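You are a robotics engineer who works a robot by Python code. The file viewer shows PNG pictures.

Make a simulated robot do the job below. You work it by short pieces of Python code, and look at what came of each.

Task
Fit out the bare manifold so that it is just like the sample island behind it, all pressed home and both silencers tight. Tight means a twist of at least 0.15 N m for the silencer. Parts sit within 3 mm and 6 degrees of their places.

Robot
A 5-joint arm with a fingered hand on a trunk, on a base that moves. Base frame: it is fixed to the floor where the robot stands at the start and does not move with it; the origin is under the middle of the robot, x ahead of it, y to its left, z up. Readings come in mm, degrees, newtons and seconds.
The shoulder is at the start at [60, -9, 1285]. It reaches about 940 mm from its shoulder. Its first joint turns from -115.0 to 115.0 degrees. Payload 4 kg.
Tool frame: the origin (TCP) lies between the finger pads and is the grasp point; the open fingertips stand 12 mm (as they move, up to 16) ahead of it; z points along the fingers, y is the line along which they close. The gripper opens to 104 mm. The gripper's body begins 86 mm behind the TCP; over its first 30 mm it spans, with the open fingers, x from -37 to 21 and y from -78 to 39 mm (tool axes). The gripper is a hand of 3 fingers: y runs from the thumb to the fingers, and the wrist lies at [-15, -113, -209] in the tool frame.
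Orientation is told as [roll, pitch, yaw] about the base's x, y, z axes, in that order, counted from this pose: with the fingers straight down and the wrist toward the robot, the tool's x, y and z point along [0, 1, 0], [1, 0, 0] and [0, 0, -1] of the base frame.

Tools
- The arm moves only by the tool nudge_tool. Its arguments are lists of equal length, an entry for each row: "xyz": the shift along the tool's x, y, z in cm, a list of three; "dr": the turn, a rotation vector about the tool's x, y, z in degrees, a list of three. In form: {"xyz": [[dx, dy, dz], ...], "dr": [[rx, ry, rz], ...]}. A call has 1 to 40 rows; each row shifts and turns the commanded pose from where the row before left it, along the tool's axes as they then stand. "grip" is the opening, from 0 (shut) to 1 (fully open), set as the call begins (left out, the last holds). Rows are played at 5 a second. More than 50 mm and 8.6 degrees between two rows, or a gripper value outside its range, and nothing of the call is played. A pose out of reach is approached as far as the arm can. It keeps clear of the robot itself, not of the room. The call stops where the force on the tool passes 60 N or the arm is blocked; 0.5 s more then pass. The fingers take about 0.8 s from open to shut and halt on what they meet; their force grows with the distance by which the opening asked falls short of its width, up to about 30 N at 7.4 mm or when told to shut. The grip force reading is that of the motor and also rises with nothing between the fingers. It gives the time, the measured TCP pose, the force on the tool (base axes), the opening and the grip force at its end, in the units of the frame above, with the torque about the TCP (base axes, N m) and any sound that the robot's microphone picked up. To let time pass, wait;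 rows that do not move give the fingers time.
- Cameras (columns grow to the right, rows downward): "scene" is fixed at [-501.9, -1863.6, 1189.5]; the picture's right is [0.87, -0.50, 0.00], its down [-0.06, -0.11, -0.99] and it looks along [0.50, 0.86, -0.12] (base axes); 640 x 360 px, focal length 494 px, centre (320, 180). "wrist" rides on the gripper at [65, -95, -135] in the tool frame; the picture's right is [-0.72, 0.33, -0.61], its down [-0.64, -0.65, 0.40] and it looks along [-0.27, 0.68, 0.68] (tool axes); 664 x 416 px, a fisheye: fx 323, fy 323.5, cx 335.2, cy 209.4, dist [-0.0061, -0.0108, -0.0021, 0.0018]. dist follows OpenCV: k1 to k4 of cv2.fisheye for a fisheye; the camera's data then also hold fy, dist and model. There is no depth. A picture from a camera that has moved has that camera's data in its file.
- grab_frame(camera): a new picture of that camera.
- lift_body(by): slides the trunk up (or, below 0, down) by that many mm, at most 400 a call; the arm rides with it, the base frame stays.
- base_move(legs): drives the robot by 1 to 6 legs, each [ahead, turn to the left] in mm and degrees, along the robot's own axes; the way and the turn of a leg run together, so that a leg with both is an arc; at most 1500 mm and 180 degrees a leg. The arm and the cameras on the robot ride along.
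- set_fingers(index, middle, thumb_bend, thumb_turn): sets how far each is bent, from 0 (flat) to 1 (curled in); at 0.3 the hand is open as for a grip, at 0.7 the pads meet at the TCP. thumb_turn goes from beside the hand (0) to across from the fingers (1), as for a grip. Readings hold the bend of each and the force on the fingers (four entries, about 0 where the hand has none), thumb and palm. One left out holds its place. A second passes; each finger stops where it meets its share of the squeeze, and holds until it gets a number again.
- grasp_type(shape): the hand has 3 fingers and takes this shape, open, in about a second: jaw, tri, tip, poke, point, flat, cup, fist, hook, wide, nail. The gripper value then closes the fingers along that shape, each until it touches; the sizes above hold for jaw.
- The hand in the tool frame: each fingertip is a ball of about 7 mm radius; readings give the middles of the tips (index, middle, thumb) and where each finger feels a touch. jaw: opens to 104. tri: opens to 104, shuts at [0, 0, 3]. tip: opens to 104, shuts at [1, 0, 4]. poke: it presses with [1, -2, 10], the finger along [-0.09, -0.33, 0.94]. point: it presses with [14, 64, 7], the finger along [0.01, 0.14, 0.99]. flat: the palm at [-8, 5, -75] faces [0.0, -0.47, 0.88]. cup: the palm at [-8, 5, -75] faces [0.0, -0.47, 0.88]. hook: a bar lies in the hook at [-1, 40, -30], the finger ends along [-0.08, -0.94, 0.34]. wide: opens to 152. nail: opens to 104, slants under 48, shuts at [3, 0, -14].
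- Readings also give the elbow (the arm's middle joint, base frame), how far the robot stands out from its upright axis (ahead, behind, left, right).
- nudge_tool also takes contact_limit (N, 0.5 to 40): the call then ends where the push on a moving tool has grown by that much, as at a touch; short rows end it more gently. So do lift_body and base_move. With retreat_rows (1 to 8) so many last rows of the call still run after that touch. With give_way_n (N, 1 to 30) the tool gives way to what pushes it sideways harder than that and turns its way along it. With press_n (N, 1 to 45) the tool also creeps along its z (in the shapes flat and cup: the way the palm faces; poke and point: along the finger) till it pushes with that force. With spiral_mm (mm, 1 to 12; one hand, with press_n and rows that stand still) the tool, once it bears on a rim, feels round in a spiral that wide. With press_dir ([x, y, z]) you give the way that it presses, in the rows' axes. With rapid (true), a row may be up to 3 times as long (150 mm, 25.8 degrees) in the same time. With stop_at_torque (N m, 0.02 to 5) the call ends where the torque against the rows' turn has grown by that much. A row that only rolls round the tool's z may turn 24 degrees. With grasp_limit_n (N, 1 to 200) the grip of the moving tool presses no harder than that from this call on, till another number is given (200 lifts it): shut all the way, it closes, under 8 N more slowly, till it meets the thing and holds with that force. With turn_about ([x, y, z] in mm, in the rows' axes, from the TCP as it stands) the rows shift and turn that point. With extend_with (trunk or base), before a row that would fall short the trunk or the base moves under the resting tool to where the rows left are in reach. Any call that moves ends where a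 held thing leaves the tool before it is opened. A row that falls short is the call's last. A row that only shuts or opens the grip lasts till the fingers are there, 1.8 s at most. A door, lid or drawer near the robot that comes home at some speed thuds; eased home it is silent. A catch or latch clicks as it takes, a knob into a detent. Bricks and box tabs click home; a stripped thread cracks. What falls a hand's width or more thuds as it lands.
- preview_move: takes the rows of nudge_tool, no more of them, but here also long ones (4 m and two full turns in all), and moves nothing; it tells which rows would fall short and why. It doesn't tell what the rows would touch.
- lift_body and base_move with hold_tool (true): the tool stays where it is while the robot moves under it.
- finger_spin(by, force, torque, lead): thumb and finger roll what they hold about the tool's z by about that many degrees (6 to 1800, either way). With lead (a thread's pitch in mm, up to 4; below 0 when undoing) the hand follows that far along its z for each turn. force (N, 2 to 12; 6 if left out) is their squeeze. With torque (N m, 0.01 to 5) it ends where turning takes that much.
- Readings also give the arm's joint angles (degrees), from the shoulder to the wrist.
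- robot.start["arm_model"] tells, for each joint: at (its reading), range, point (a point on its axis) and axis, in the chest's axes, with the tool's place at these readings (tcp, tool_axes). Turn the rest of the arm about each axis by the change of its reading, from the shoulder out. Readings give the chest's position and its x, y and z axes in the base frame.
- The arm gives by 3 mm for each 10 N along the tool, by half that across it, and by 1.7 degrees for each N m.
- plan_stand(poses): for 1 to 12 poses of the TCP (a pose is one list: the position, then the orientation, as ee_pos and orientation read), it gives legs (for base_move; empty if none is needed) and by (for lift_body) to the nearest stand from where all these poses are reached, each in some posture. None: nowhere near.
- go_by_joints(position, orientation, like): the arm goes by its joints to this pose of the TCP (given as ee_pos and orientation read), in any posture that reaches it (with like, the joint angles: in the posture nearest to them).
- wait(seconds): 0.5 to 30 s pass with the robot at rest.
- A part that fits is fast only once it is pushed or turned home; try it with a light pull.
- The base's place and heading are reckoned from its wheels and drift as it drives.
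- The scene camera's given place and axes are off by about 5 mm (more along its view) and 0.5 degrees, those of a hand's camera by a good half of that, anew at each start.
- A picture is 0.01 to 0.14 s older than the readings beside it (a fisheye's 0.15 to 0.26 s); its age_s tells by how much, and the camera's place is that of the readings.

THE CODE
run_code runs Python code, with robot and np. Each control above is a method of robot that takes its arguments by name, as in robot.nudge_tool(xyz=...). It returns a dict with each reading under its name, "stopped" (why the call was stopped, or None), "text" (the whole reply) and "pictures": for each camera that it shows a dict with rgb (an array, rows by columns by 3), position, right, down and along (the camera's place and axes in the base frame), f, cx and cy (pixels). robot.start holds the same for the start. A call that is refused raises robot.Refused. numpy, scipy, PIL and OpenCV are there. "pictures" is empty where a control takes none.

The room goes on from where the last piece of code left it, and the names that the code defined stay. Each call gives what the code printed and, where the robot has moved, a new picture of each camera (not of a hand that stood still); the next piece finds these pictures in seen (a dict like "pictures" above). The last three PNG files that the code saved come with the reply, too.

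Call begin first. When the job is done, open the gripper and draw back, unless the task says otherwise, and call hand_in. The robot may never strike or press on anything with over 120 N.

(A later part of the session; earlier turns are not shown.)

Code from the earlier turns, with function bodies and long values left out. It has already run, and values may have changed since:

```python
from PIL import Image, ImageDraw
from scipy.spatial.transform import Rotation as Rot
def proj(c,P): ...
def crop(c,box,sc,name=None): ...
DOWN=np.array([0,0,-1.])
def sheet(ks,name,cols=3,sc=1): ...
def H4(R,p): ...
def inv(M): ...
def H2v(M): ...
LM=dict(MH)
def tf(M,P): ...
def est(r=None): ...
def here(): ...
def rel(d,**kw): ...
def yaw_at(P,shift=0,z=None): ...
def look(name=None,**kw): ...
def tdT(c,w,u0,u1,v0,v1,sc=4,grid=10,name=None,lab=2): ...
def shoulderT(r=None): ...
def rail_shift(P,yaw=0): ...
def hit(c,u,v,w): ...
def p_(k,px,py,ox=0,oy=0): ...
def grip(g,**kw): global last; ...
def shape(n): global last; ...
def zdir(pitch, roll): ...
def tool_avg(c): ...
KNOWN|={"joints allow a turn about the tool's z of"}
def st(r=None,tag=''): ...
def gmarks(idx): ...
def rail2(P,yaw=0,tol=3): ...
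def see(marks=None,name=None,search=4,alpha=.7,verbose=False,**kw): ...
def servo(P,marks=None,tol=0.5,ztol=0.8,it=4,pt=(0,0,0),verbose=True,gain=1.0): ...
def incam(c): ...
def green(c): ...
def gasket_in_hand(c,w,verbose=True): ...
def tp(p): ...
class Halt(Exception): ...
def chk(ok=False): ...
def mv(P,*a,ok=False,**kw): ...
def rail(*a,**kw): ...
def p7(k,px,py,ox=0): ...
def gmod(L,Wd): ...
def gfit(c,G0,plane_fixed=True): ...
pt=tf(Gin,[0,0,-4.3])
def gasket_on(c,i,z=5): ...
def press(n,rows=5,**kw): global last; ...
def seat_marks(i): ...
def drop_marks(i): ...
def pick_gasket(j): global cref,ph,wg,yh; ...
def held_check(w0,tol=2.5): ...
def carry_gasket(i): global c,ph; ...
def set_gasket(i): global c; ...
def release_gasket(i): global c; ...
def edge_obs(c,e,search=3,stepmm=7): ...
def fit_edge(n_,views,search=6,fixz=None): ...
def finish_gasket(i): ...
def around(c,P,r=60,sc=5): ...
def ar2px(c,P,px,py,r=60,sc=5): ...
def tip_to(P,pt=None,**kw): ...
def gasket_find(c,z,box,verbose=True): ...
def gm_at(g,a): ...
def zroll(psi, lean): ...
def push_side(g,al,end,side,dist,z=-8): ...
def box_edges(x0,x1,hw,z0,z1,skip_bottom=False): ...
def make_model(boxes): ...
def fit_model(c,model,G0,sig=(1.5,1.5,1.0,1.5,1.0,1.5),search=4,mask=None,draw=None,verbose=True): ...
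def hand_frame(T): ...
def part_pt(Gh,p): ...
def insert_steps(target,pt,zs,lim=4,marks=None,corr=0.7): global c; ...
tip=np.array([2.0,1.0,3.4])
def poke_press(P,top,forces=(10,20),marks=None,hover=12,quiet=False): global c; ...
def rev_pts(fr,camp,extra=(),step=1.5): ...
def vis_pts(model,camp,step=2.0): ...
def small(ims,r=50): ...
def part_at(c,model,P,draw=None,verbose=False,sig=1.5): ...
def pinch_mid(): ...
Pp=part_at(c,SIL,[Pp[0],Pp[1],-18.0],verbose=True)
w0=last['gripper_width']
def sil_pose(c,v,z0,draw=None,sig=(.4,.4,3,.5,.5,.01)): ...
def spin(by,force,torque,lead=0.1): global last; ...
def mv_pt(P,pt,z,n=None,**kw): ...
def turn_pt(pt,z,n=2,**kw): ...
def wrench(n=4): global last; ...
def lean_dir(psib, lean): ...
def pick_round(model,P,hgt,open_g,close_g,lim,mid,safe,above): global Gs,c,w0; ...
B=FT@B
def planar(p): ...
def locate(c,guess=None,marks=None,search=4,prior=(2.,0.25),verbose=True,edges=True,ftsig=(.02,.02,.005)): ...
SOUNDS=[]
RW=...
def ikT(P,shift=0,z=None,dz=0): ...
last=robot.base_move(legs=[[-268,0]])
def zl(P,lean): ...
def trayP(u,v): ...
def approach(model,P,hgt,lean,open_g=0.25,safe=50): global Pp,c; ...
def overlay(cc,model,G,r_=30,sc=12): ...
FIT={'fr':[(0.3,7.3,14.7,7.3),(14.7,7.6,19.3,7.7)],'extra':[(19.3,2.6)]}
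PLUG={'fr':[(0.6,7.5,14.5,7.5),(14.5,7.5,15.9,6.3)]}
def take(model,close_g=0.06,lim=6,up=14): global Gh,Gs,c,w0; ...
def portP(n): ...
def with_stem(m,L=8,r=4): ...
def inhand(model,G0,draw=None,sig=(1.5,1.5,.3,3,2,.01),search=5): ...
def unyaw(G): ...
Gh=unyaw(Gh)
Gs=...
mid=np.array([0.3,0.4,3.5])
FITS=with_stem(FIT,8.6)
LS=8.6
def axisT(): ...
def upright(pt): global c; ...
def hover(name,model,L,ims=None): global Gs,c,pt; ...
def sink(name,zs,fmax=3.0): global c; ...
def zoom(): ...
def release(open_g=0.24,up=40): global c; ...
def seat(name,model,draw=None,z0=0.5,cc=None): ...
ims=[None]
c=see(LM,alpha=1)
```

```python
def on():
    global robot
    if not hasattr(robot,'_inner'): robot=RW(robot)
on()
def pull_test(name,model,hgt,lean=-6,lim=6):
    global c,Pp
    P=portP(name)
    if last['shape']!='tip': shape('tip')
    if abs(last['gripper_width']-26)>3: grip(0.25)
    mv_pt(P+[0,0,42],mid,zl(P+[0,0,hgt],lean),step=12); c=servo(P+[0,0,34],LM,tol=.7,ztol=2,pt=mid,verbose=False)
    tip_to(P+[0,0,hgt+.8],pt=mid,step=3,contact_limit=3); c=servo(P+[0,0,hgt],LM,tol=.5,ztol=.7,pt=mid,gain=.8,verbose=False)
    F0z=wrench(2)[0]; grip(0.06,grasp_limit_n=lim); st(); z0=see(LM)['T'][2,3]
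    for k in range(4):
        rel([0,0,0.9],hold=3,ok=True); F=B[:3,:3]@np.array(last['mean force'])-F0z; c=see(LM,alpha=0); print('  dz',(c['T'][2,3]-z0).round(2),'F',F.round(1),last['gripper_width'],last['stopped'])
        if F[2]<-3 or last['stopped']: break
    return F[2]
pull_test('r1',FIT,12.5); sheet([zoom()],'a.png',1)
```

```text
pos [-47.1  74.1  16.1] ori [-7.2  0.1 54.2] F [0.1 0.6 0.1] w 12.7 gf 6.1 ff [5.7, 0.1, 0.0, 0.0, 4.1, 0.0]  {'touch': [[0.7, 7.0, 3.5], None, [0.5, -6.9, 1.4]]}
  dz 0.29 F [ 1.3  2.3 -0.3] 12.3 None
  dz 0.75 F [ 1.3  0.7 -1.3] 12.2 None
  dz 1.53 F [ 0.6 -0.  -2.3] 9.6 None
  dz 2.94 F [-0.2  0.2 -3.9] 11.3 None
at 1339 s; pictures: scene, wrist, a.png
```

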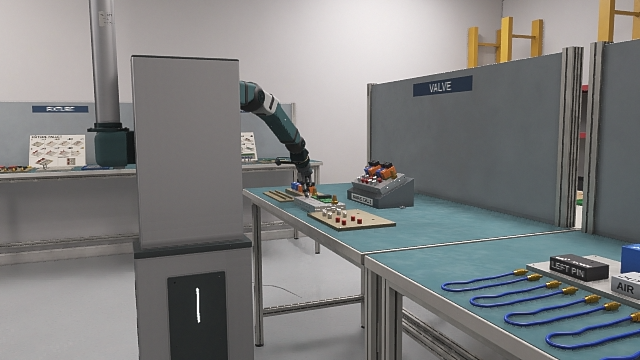

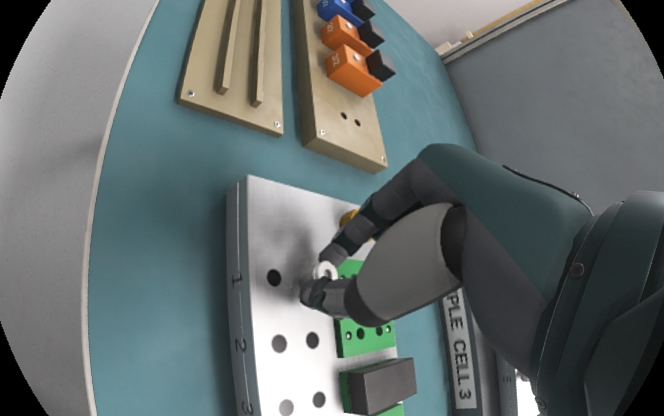

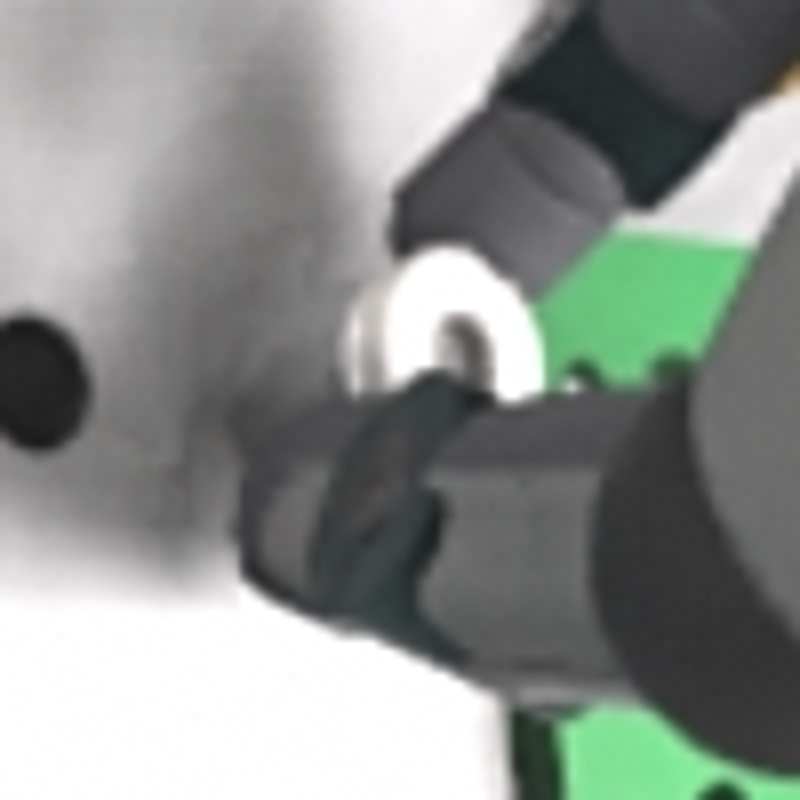

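```python
on()
def release(open_g=0.22,up=40):
    global c
    grip(open_g); st(); rel([0,0,2],ok=True); rel([0,0,16],step=2.5,ok=True); rel([0,0,52-here()[2,3]],step=8); c=see(LM,alpha=1)
release(); print('r1 base z',seat('r1',FIT))
def take(model,close_g=0.06,lim=6,up=14):
    global c,Gh,Gs,w0
    Gh=unyaw(inv(hand_frame(c['T']))@H4(np.eye(3),Pp)); print('in hand before',H2v(Gh).round(2))
    grip(close_g,grasp_limit_n=lim); st(); chk(); w0=last['gripper_width']
    rel([0,0,up],step=1.5); held_check(w0,3)
    rel([0,0,52-here()[2,3]],step=6); held_check(w0,3); Gs=Gh.copy()
def carry(name,lean=-6):
    global c
    Pt=portP(name); z=zl(Pt+[0,0,20],lean); mv_pt(Pt+[0,0,27],tp(tf(Gs,[0,0,-LS])),z,step=12); held_check(w0,3); c=see(LM,alpha=1)
im=approach(FIT,trayP(-40,-210),13,-6,safe=52); take(FIT); carry('f1'); ims=[None]; hover('f1',FITS,LS,ims); sheet([ims[1],zoom()],'a.png',2); st()
```

```text
pos [-47.4  74.5  19.6] ori [-7.1  0.1 54.4] F [-0.3 -0.1 -1. ] w 21.6 gf 0.0 ff [0.1, 0.0, 0.0, 0.0, 0.1, 0.0]  
r1 base z -0.46
part [ -35.86 -191.6   -18.8 ] nominal [ -35.48 -191.52  -18.8 ]
part [ -35.94 -191.49  -18.8 ]
fit [-36.02, -191.44, -18.8, -0.0, -0.0, 0.0] n 104 / 110 med px 0.37 sd [0.09, 0.06, 0.01, 0.01, 0.01, 0.01]
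mid-part [ 0.31 -0.24 12.86] [-7.4 -0.4 36.2]
in hand before [  0.21   2.33 -16.2    7.42   0.36   0.  ]
 pos [ -36.1 -191.8   -2.3] ori [-7.3 -0.2 36.2] F [0.3 0.1 0.1] w 9.8 gf 6.3 ff [5.1, 0.0, 0.0, 0.0, 4.7, 0.1]  {'touch': [[0.8, 6.4, 3.5], None, [-0.5, -9.3, 2.3]]}
fit [-0.41, 2.38, -16.2, 6.62, 0.94, 0.04] n 72 / 121 med px 0.2 sd [0.16, 0.12, 0.05, 0.4, 0.55, 0.01]
  tilt 1.1 -> [0.1 1.1]
fit [-0.4, 2.43, -16.22, 6.79, 1.0, 0.04] n 72 / 121 med px 0.24 sd [0.17, 0.12, 0.05, 0.42, 0.59, 0.01]
  tip [-0.15  0.27  1.4 ] yaw [-7.1  0.1 55.5] axis [0.4 1. ]
 pos [-70.7  74.6  26.3] ori [-7.1  0.  55.5] F [ 0.1  0.1 -0.2] w 9.9 gf 6.0 ff [5.1, 0.0, 0.0, 0.1, 5.1, 0.0]  {'touch': [[0.3, 5.6, 4.0], None, [0.9, -7.6, 1.7]]}
at 1374 s; pictures: scene, wrist, a.png
```

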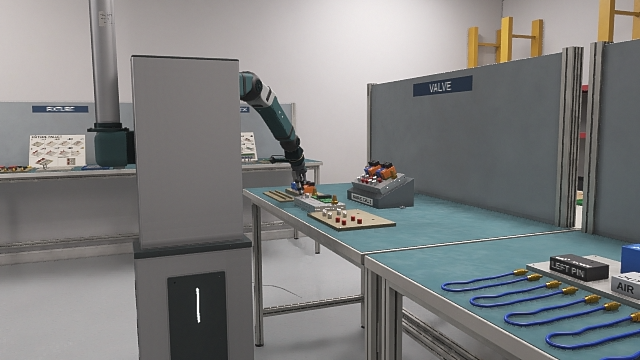

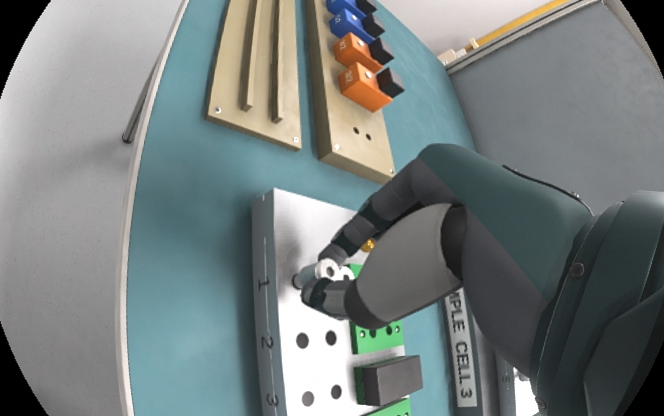

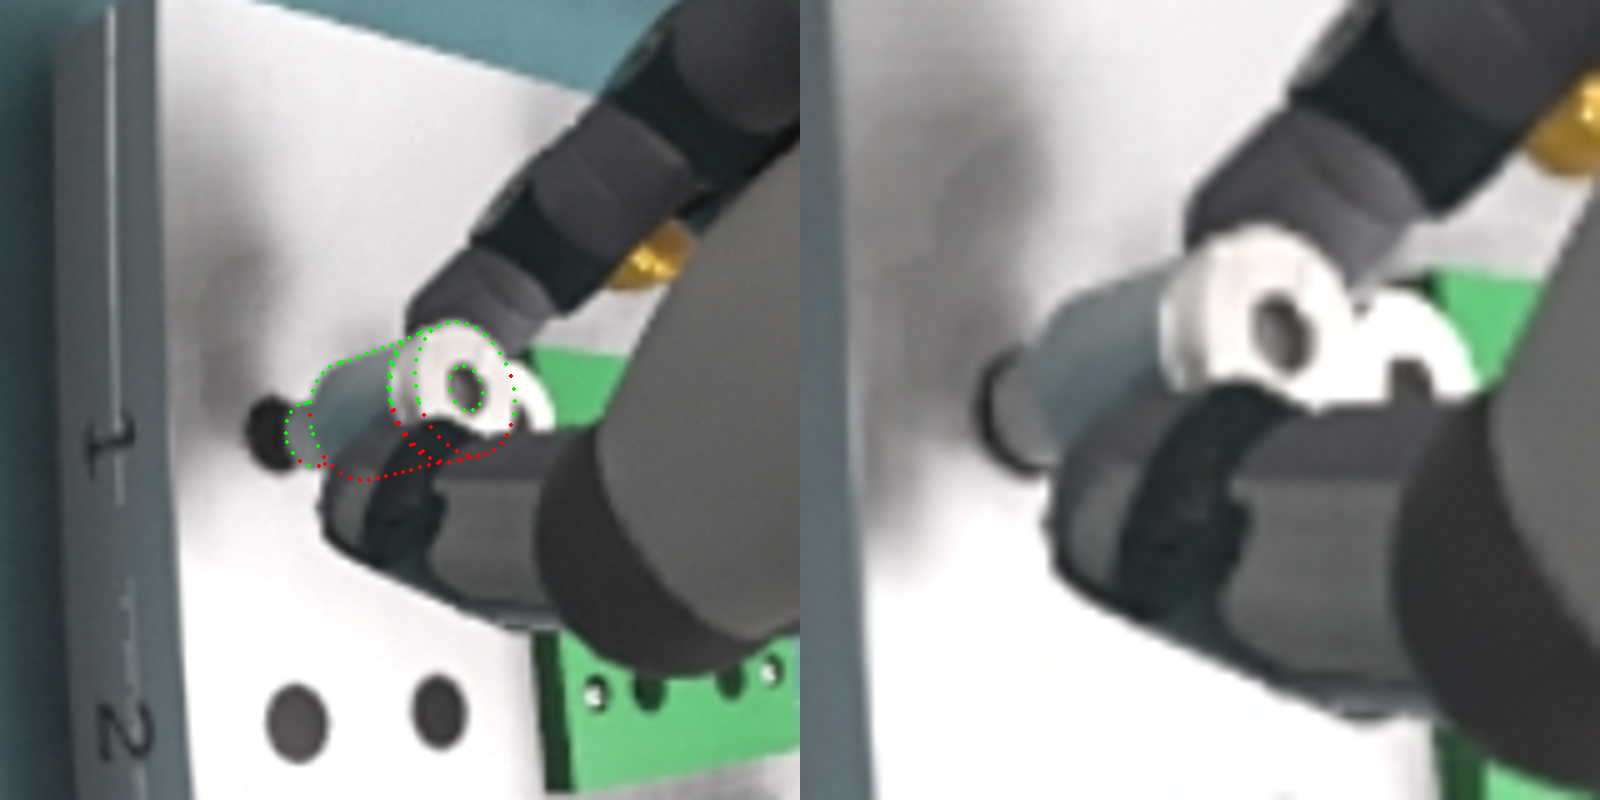

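```python
on()
ok=sink('f1',[-0.5,-2.5,-4.5,-6.5,-8,-9.3,-10.5,-11.5,-12.5],fmax=4.5); st(); print(ok,SOUNDS); sheet([zoom()],'a.png',1)
```

```text
tip [-0.08  0.31  0.23] F [-0.3 -0.1  0.3] w 9.9 None
  tip [-0.26 -0.61 -2.33] F [0.7 0.8 1.6] w 10.0 None
  tip [ 0.01 -0.48 -4.78] F [0.4 0.8 0.5] w 9.9 None
  tip [-0.53  0.18 -5.97] F [0.7 0.1 0.8] w 9.9 None
  tip [-0.64  0.97 -8.04] F [-0.1 -0.3  0.6] w 12.1 None
  tip [ 0.4   0.53 -9.21] F [-0.4  0.   0.1] w 12.2 None
  tip [ 1.000e-02  6.900e-01 -1.073e+01] F [-0.1 -0.8  2.4] w 12.2 None
  tip [  0.35   0.54 -11.28] F [-0.1 -0.5  2.5] w 12.3 None
   HEARD (1388.6, 'nudge_tool', 'snap')
  tip [  0.7    0.37 -11.36] F [ 0.5 -0.9  4.1] w 12.5 None
 pos [-69.9  74.7  13.8] ori [-6.9 -0.1 55.5] F [ 0.7 -0.6  4.1] w 12.5 gf 6.3 ff [5.3, 0.1, 0.0, 0.0, 5.7, 0.0]  {'touch': [[0.9, 5.9, 3.6], None, [0.2, -8.8, 2.5]]}
False [(1388.6, 'nudge_tool', 'snap')]
at 1389 s; pictures: scene, wrist, a.png
```

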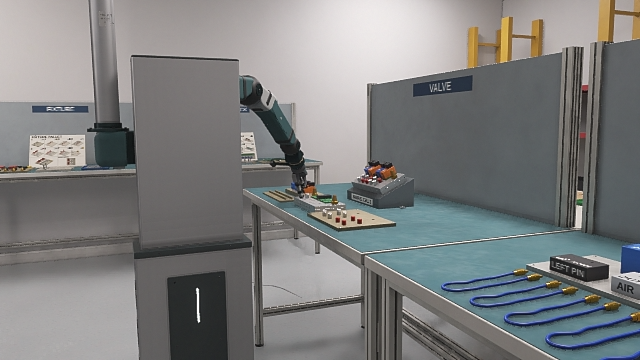

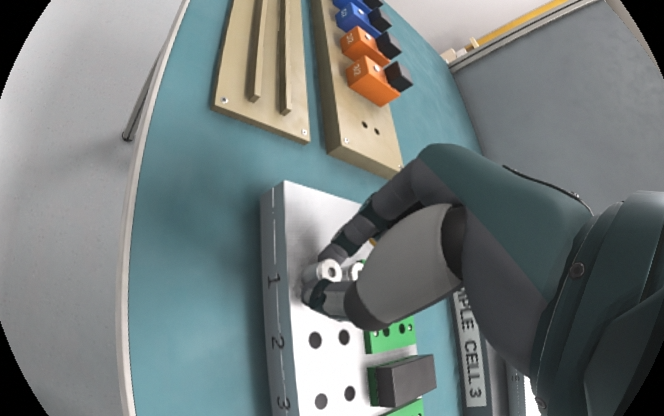

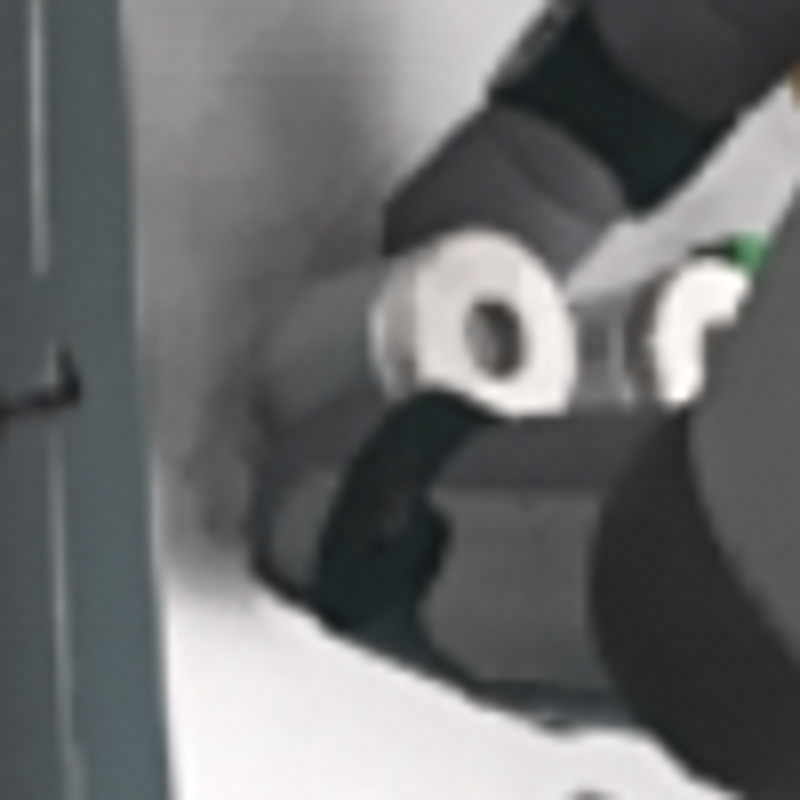

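```python
on()
def sink(name,zs,fmax=3.0,fend=6.5):
    global c
    P=portP(name); F0z=wrench(1)[0]; n0=len(SOUNDS)
    for z in zs:
        p=tf(c['T'],pt); e=(P-p)[:2]; e=np.where(np.abs(e)>0.4,e*.5,0) if z>-7 else [0,0]
        rel([e[0],e[1],max(z-p[2],-2.5 if z>-8.5 else -1.2)],step=1.0,hold=3,ok=True); F=B[:3,:3]@np.array(last['mean force'])-F0z
        c=see(LM); print('  tip',(tf(c['T'],pt)-P).round(2).tolist(),'F',F.round(1),'w',last['gripper_width'],last['stopped'])
        if any('snap' in str(s[2]) for s in SOUNDS[n0:]): return 'snap'
        if last['stopped'] or np.linalg.norm(F)>(fmax if z>-8.5 else fend) or abs(last['gripper_width']-w0)>3.2: return 'stop'
    return 'end'
def release(open_g=0.22):
    global c
    rel([0,0,1.5],ok=True); grip(open_g); st(); rel([0,0,2],ok=True); rel([0,0,16],step=2.5,ok=True); rel([0,0,52-here()[2,3]],step=8); c=see(LM,alpha=1)
release(); print('f1 base z',seat('f1',FIT)); HOME={'r1':'pull','f1':'snap'}
PLUGS=with_stem(PLUG,8.6)
im=approach(PLUG,trayP(-95,-380),11.3,-6,safe=52); take(PLUG); carry('f2'); ims=[None]; hover('f2',PLUGS,LS,ims); sheet([im,ims[1],zoom()],'a.png',3); st()
```

```text
pos [-69.8  74.7  14.2] ori [-6.9  0.  55.5] F [-0.1 -0.4  0.1] w 23.1 gf 0.0 ff [0.0, 0.0, 0.1, 0.0, 0.0, 0.1]  
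f1 base z -0.4
part [ -88.24 -362.86  -18.8 ] nominal [ -88.15 -362.26  -18.8 ]
part [ -88.35 -362.32  -18.8 ]
fit [-88.39, -362.42, -18.8, 0.0, 0.0, 0.0] n 110 / 116 med px 0.29 sd [0.08, 0.06, 0.01, 0.01, 0.01, 0.01]
mid-part [ 0.05  0.03 11.77] [-7.2 -0.4 21.2]
in hand before [  0.27   1.76 -15.18   7.16   0.38   0.  ]
 pos [ -88.6 -362.4   -3.3] ori [-7.1 -0.5 21.2] F [0.2 0.1 0.2] w 12.7 gf 6.5 ff [5.0, 0.0, 0.1, 0.0, 5.1, 0.1]  {'touch': [[1.1, 5.3, 3.7], None, [0.2, -10.0, 2.5]]}
fit [0.44, 2.5, -15.03, 7.53, 0.99, 0.04] n 69 / 127 med px 0.19 sd [0.13, 0.12, 0.05, 0.47, 0.59, 0.01]
  tilt 0.9 -> [0.9 0.1]
fit [0.45, 2.62, -14.94, 7.65, 0.54, 0.01] n 70 / 129 med px 0.2 sd [0.14, 0.12, 0.05, 0.5, 0.63, 0.01]
  tip [-0.07 -0.38  3.48] yaw [-7.1 -0.3 53.4] axis [ 0.6 -0.1]
 pos [-70.8  35.8  27.3] ori [-7.  -0.3 53.4] F [ 0.  -0.   0.4] w 12.2 gf 5.3 ff [5.4, 0.1, 0.1, 0.0, 5.5, 0.1]  {'touch': [[0.7, 6.7, 4.2], None, [1.6, -8.0, 3.4]]}
at 1424 s; pictures: scene, wrist
```

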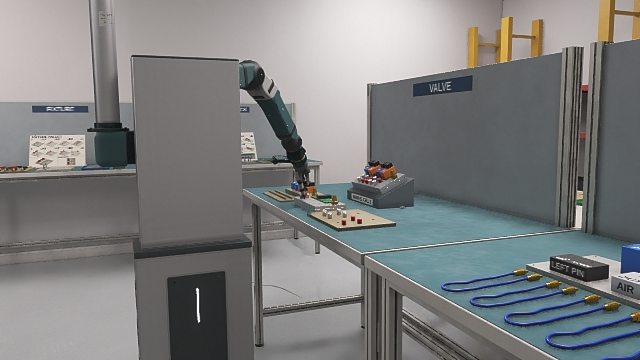

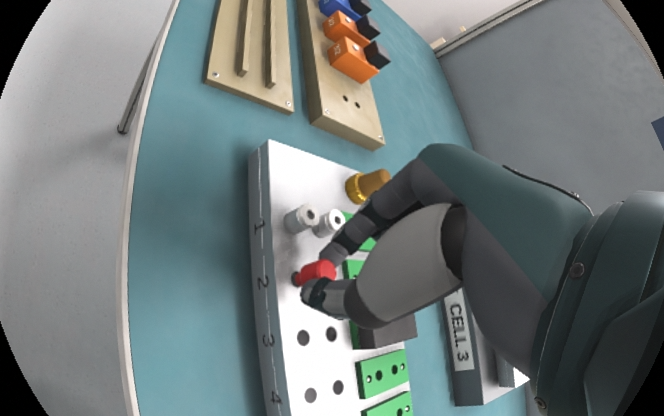

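```python
on()
sheet([ims[1],zoom()],'b.png',2)
ZS=[0.5,-1.5,-3.5,-5.5,-7.5,-9,-10,-11,-12,-12.5,-13,-13.5]
r=sink('f2',ZS); print(r); st()
if r=='snap': HOME['f2']=r; release(0.21); ims=[None]; print('base z',seat('f2',PLUG,ims)); sheet(ims[1:],'a.png',1)
```

```text
tip [1.01, -0.46, 1.1] F [-0.2 -0.1  0.1] w 12.2 None
  tip [-0.56, 0.47, -1.59] F [-0.3  0.   0.6] w 12.1 None
  tip [-0.41, 0.61, -2.85] F [-0.3  0.   3.1] w 12.2 None
stop
 pos [-71.2  36.9  21. ] ori [-7.  -0.4 53.4] F [0.  0.2 2.7] w 12.2 gf 5.9 ff [5.8, 0.0, 0.1, 0.0, 5.4, 0.0]  {'touch': [[0.9, 6.8, 4.3], None, [1.1, -7.6, 2.5]]}
at 1431 s; pictures: scene, wrist, b.png
```

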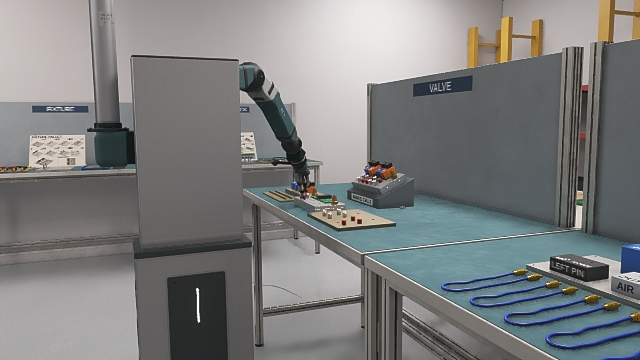

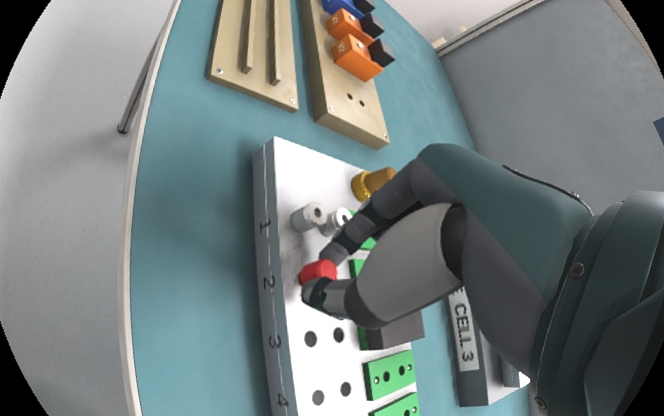

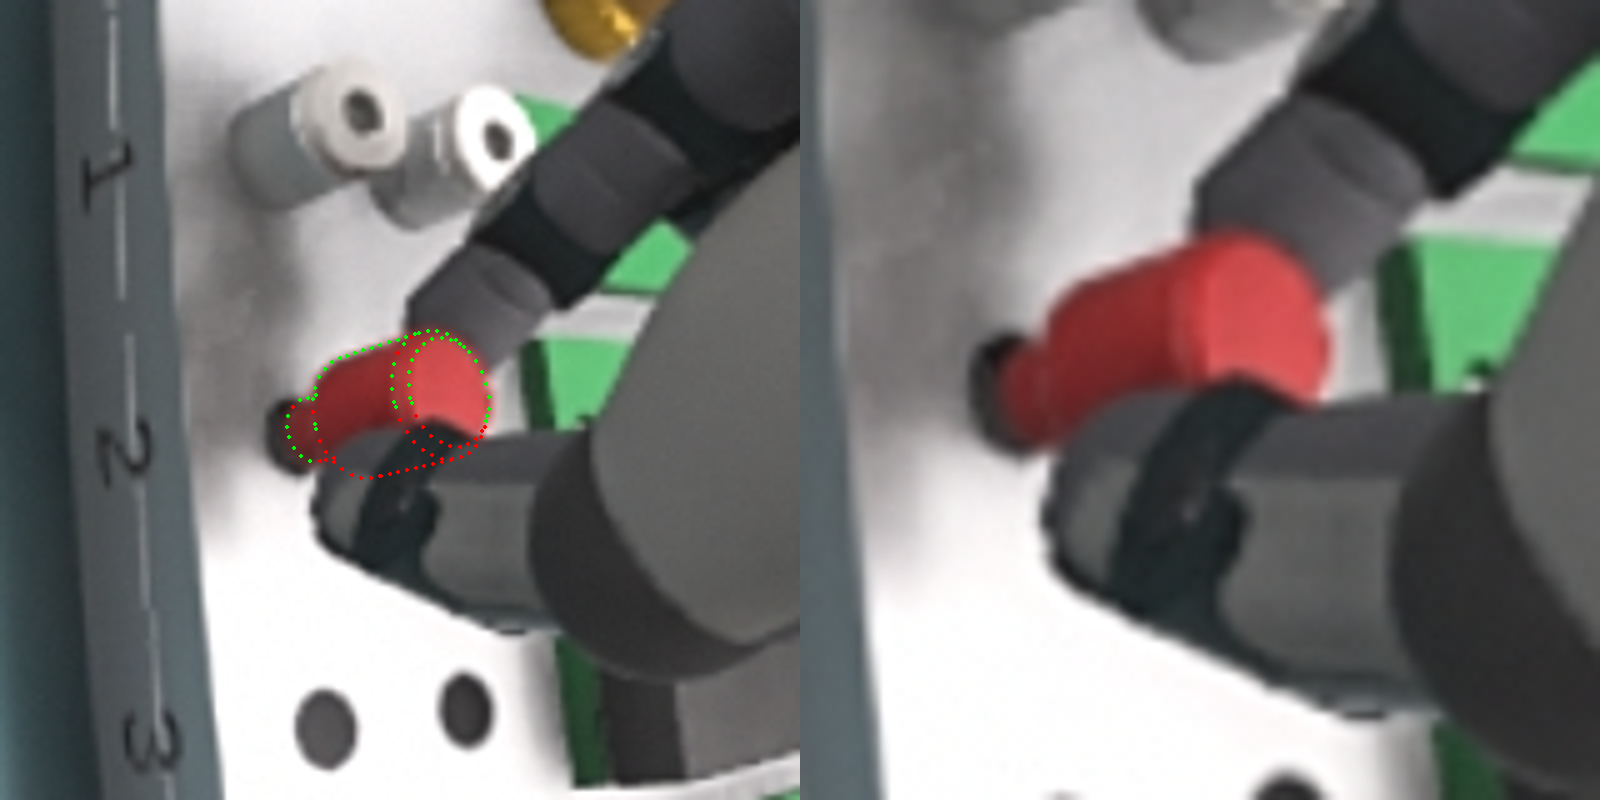

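```python
on()
rel([0,0,3.5],step=1.5); c=see(LM)
def lifted(G,dz):
    G=G.copy(); cp=incam(c)['position']; d=(cp-G[:3,3]); G[:3,3]+=d/d[2]*dz; return G
Gs=lifted(Gs,1.5); ims=[None]; Gs=inhand(PLUGS,Gs,draw=ims); pt=part_pt(Gs,[0,0,-LS]); print(pt, part_pt(Gs,[0,0,10]))
P=portP('f2'); c=servo(P+[0,0,2.0],LM,tol=.4,ztol=1,pt=pt,gain=.7); ims.append(zoom())
ZS=[0.5,-1.2,-3,-5,-7,-8.6,-9.5,-10.5,-11,-11.5,-12]
r=sink('f2',ZS); print(r); st(); ims.append(zoom())
if r=='snap': HOME['f2']=r; release(0.21); print('base z',seat('f2',PLUG,ims))
sheet(ims[1:] if len(ims)==5 else ims[2:],'a.png',2)
```

```text
fit [-1.41, 3.93, -13.23, 9.54, 2.64, 0.13] n 71 / 127 med px 0.34 sd [0.15, 0.14, 0.05, 0.57, 0.67, 0.01]
[ 5.35122683 -1.80218617 21.69805864] [ 2.27154505 -0.94515115  3.37482064]
  servo n 4 err [2.45 0.85 0.45] ori [-7.09 -0.28 53.38]
  servo n 3 err [0.67 0.42 0.45] ori [-7.05 -0.26 53.4 ]
  servo n 3 err [ 0.71  0.22 -0.61] ori [-7.09 -0.24 53.36]
  servo n 3 err [-0.58 -0.31  0.64] ori [-7.08 -0.23 53.37]
  servo n 3 err [ 0.38 -0.87 -0.37] ori [-7.1  -0.23 53.35]
  tip [-1.37, 1.21, 1.14] F [ 0.3 -0.  -0.1] w 12.1 None
  tip [-0.65, -0.33, -0.75] F [-0.3 -0.3  2. ] w 11.4 None
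  tip [0.26, -0.08, -2.69] F [-0.3 -0.5  3.8] w 11.4 None
stop
 pos [-67.5  36.9  19.4] ori [-7.1 -0.2 53.3] F [-1.2 -0.3  3.1] w 11.4 gf 5.8 ff [5.3, 0.0, 0.0, 0.0, 5.8, 0.0]  {'touch': [[1.5, 8.3, 3.7], None, [1.8, -8.2, 3.0]]}
at 1442 s; pictures: scene, wrist, a.png
```

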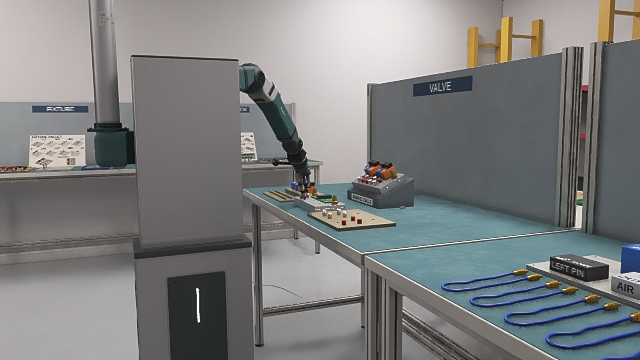

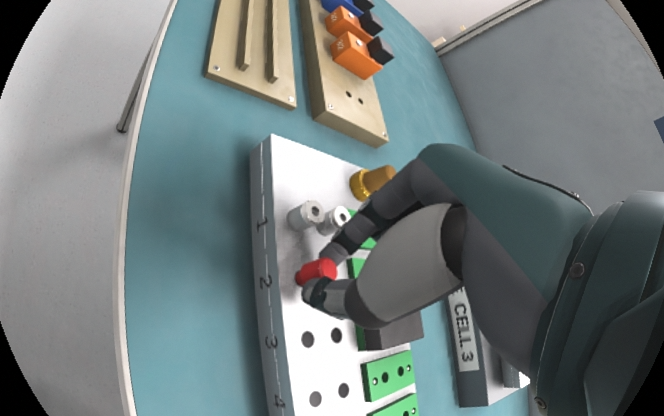

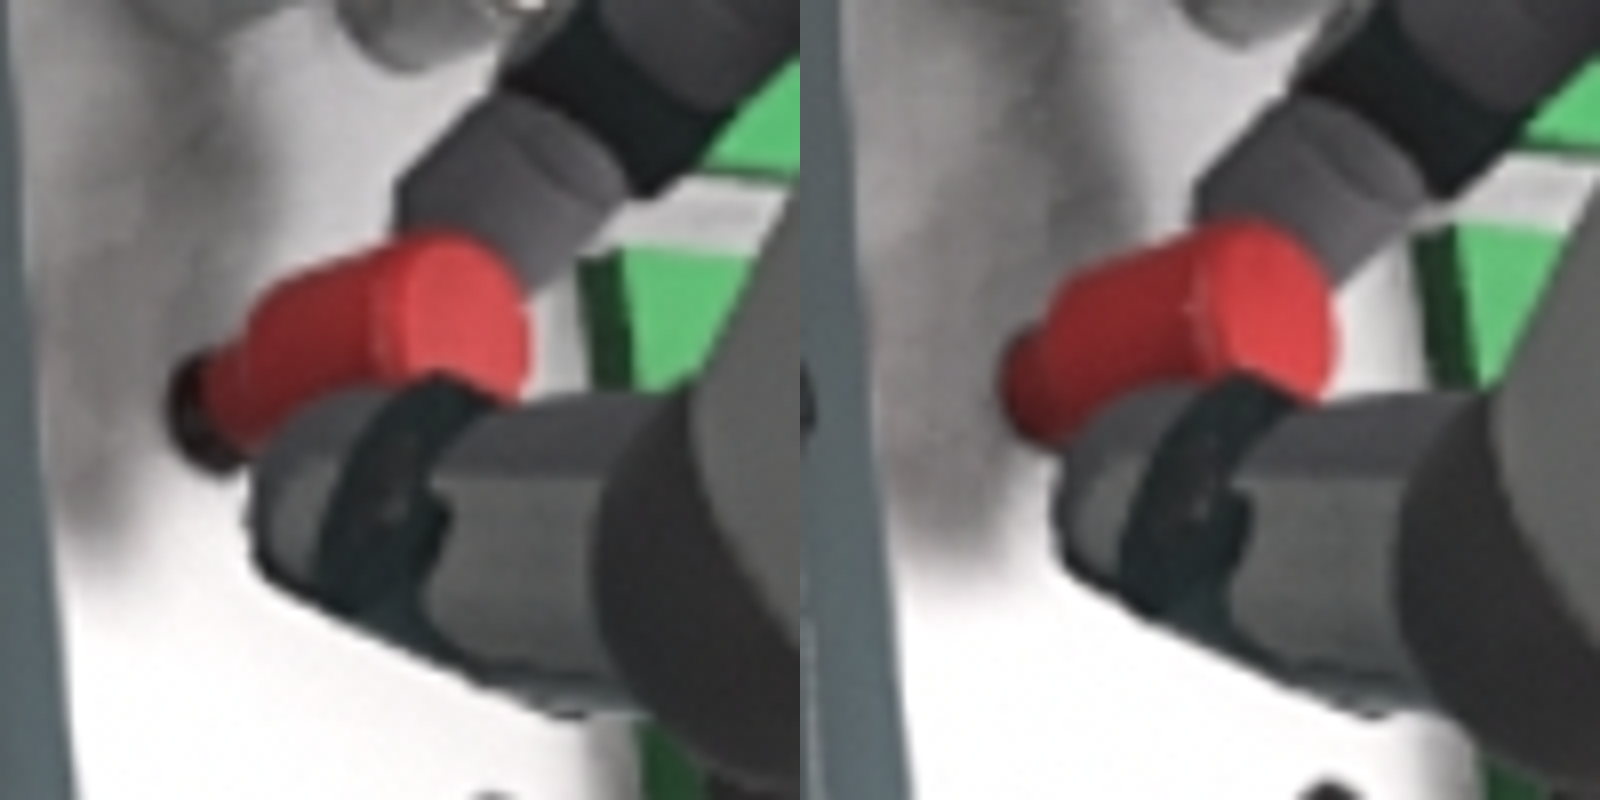

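```python
on()
def ov2(model,G,name,r_=32,sc=14):
    cc=incam(c); P_,D=vis_pts(model,tf(inv(G),cc['position'])); uv=proj(cc,tf(G,P_)); m=np.array([316,275]); im=crop(cc,(m[0]-r_,m[1]-r_,m[0]+r_,m[1]+r_),sc); d=ImageDraw.Draw(im)
    for p in (uv-m+r_+.5)*sc: d.ellipse([p[0]-1.5,p[1]-1.5,p[0]+1.5,p[1]+1.5],fill=(0,255,0))
    a=np.linspace(0,6.283,40); uv=proj(c['cT'],portP(name)+np.c_[5*np.cos(a),5*np.sin(a),0*a])
    for p in (uv-m+r_+.5)*sc: d.ellipse([p[0]-1.5,p[1]-1.5,p[0]+1.5,p[1]+1.5],fill=(0,200,255))
    return im
c=see(LM,verbose=True); print(c['res'])
G1=inhand(PLUGS,Gs); GT=hand_frame(c['T'])@G1; print('tip',tf(GT,[0,0,-LS])-P,'axis',np.degrees(GT[:2,2]))
sheet([ov2(PLUGS,G1,'f2'),crop(c,(284,243,348,307),14)],'a.png',2); print(wrench(3))
```

```text
loc n 3 edges ['mF', 'mL', 'gB', 'gF', 'gR', 'vF', 'vR'] med 0.04 pos [-67.82  36.74  19.51] ori [-7.13 -0.28 53.32] corr [-0.51 -0.44  0.03  0.05 -0.07 -0.01 -0.   -0.    0.  ] sd [0.17 0.09 0.19]
{'f3': [-0.02, 0.07], 'r3': [-0.0, -0.03], 'r4': [0.02, -0.02], 'mF': (0.03, 25), 'mL': (-0.02, 15), 'gB': (0.12, 24), 'gF': (-0.08, 13), 'gR': (0.0, 12), 'vF': (-0.04, 20), 'vR': (-0.06, 13)}
fit [-0.29, 3.84, -13.08, 11.39, 5.55, 0.34] n 75 / 123 med px 0.26 sd [0.16, 0.13, 0.05, 0.48, 0.64, 0.01]
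tip [ 0.45983541  0.61133004 -2.49321386] axis [6.55621323 1.67610843]
(array([-0.60856346, -0.38478777,  3.22666667]), array([ 0.01424464, -0.0043946 ,  0.00666667]))
at 1444 s; pictures: scene, wrist, a.png
```

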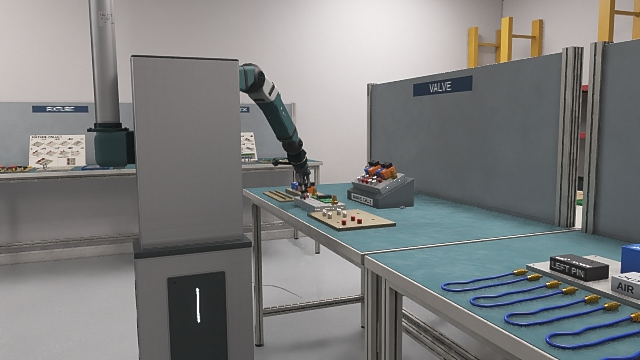

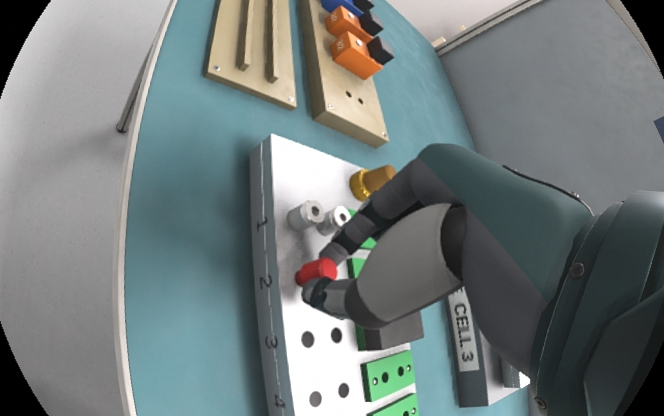

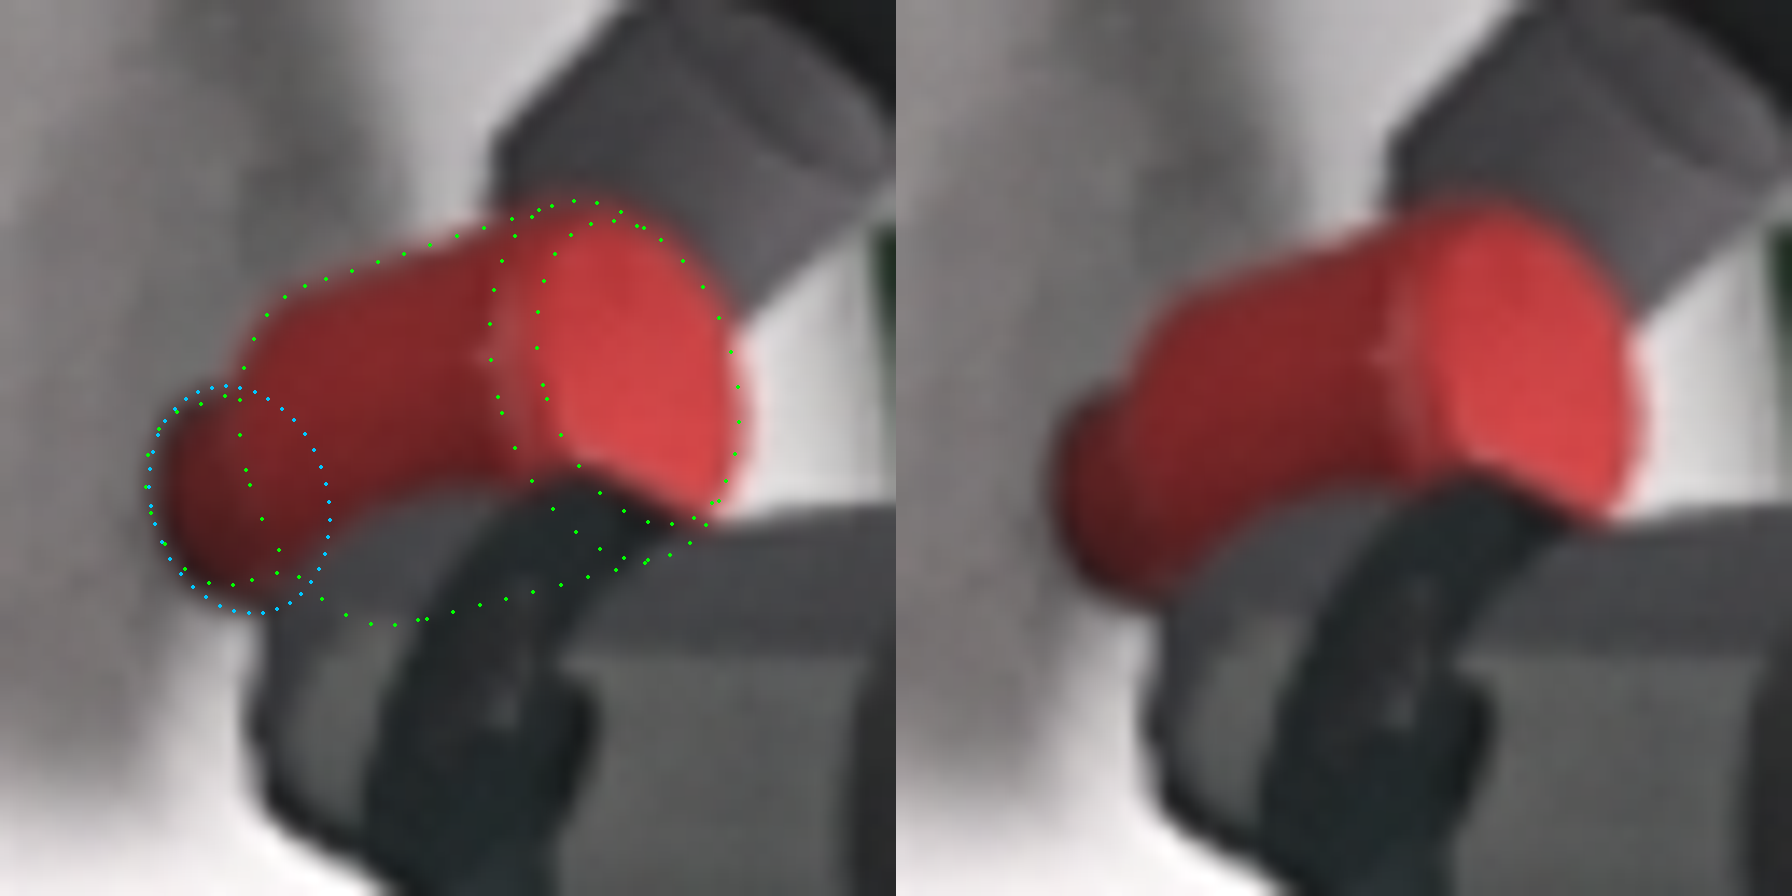

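```python
on()
rel([0,0,5],step=1.5); rel([0,0,9],step=3); held_check(w0,3); c=see(LM,alpha=1)
G0=H4(Rot.from_euler('xy',[8.5,1.5],degrees=True).as_matrix(),[-0.5,3.3,-13.3]); ims=[None]
Gs=inhand(PLUGS,G0); Gs=inhand(PLUGS,Gs); pt=part_pt(Gs,[0,0,-LS]); print(pt, part_pt(Gs,[0,0,10]),np.degrees(axisT()[:2]),tf(c['T'],pt)-P)
sheet([ov2(PLUGS,Gs,'f2'),crop(c,(284,243,348,307),14)],'a.png',2)
```

```text
fit [-0.66, 3.87, -13.04, 8.89, 5.29, 0.17] n 71 / 125 med px 0.26 sd [0.17, 0.13, 0.05, 0.48, 0.66, 0.01]
fit [-0.9, 3.93, -12.84, 8.89, 5.68, 0.2] n 72 / 125 med px 0.21 sd [0.16, 0.12, 0.05, 0.46, 0.61, 0.01]
[ 5.25434075 -1.75194476 21.29254186] [2.38687183 0.08789923 3.00723093] [4.65384539 3.29733939] [ 0.06783769  0.35342853 10.5444314 ]
at 1447 s; pictures: scene, wrist, a.png
```

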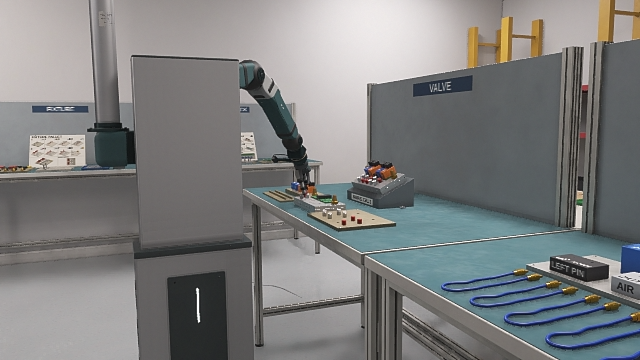

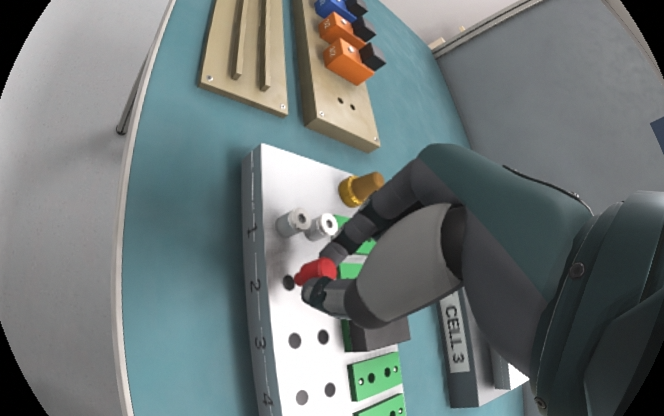

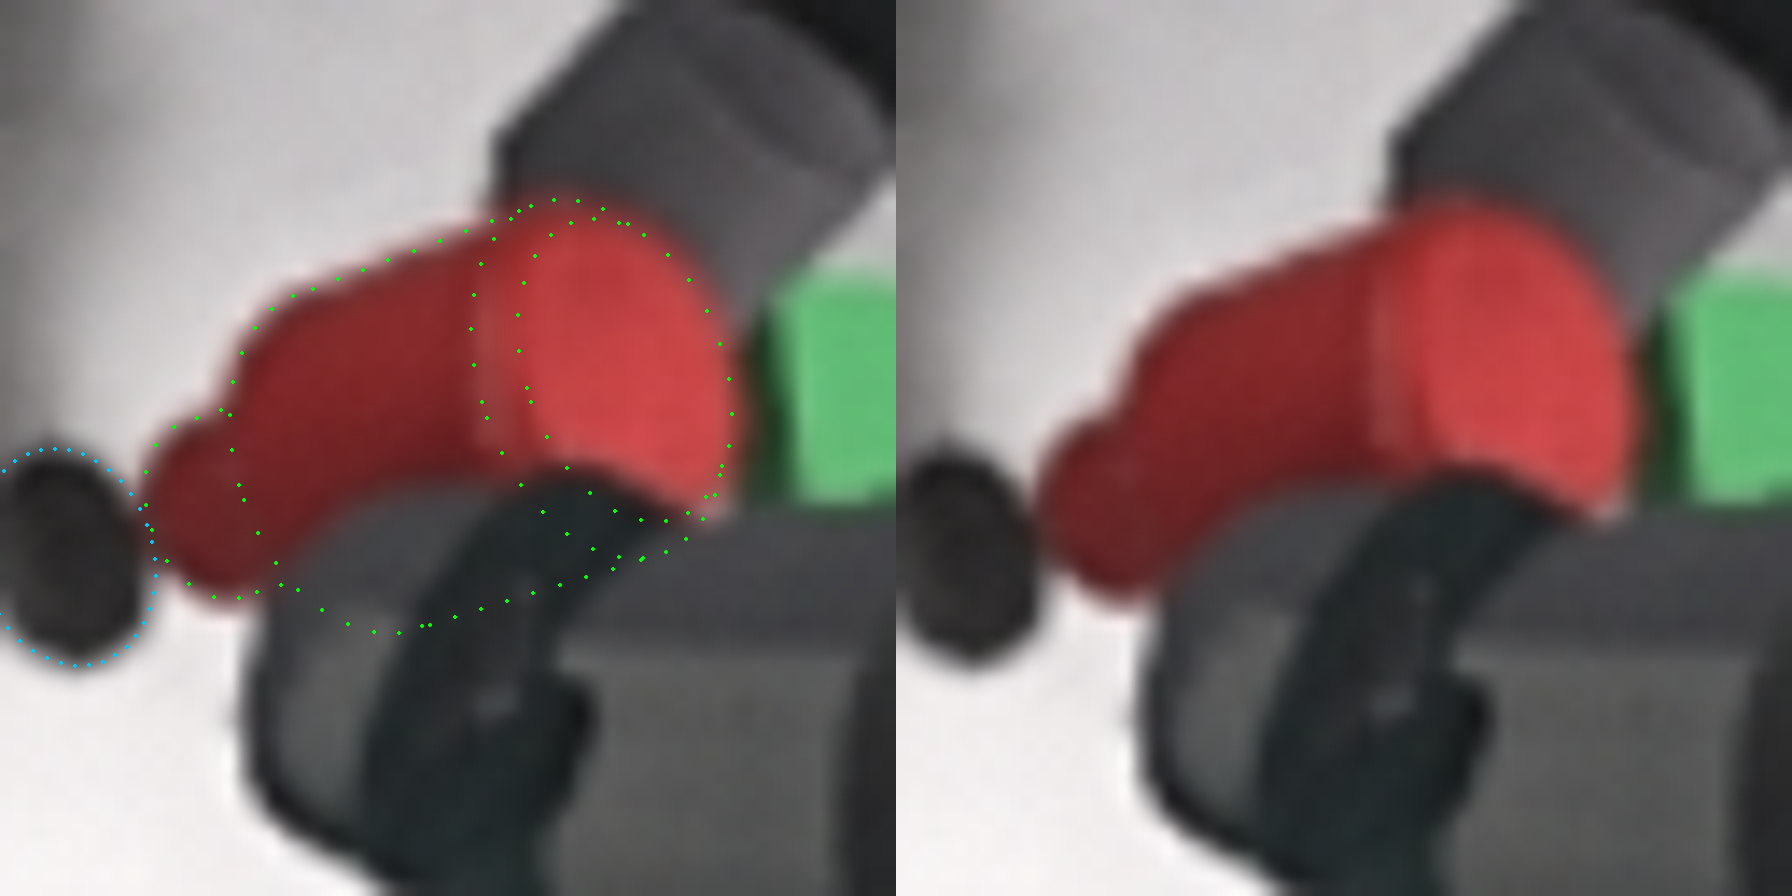

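```python
on()
upright(pt); Gs=lifted(Gs,-0.4); pt=part_pt(Gs,[0,0,-LS])
Pf=np.array([-72,22,0.]); tip_to(Pf+[0,0,10],pt=pt,step=4); c=see(LM); e=Pf+[0,0,3]-tf(c['T'],pt); rel(e,step=3); F0z=wrench(3)[0]
for k in range(14):
    rel([0,0,-0.5],hold=4); F=B[:3,:3]@np.array(last['mean force'])-F0z; c=see(LM); print(tf(c['T'],pt).round(2),F.round(1))
    if F[2]>1.6: break
sheet([ov2(PLUGS,Gs,'f2')],'a.png',1); rel([0,0,8],step=2)
```

```text
tilt 5.7 -> [0.7 0.7]
[-72.07  23.63   2.34] [ 0.2 -0.2  0.2]
[-72.15  22.65   1.09] [ 0.1 -0.   0.2]
[-73.03  22.98   1.01] [0.1 0.3 0.7]
[-72.97  22.99   0.9 ] [-0.1  0.1  0.1]
[-72.96  23.01   0.89] [ 0.3 -0.2  0.2]
[-73.33  22.14   0.43] [0.2 0.3 1.6]
at 1463 s; pictures: scene, wrist, a.png
```

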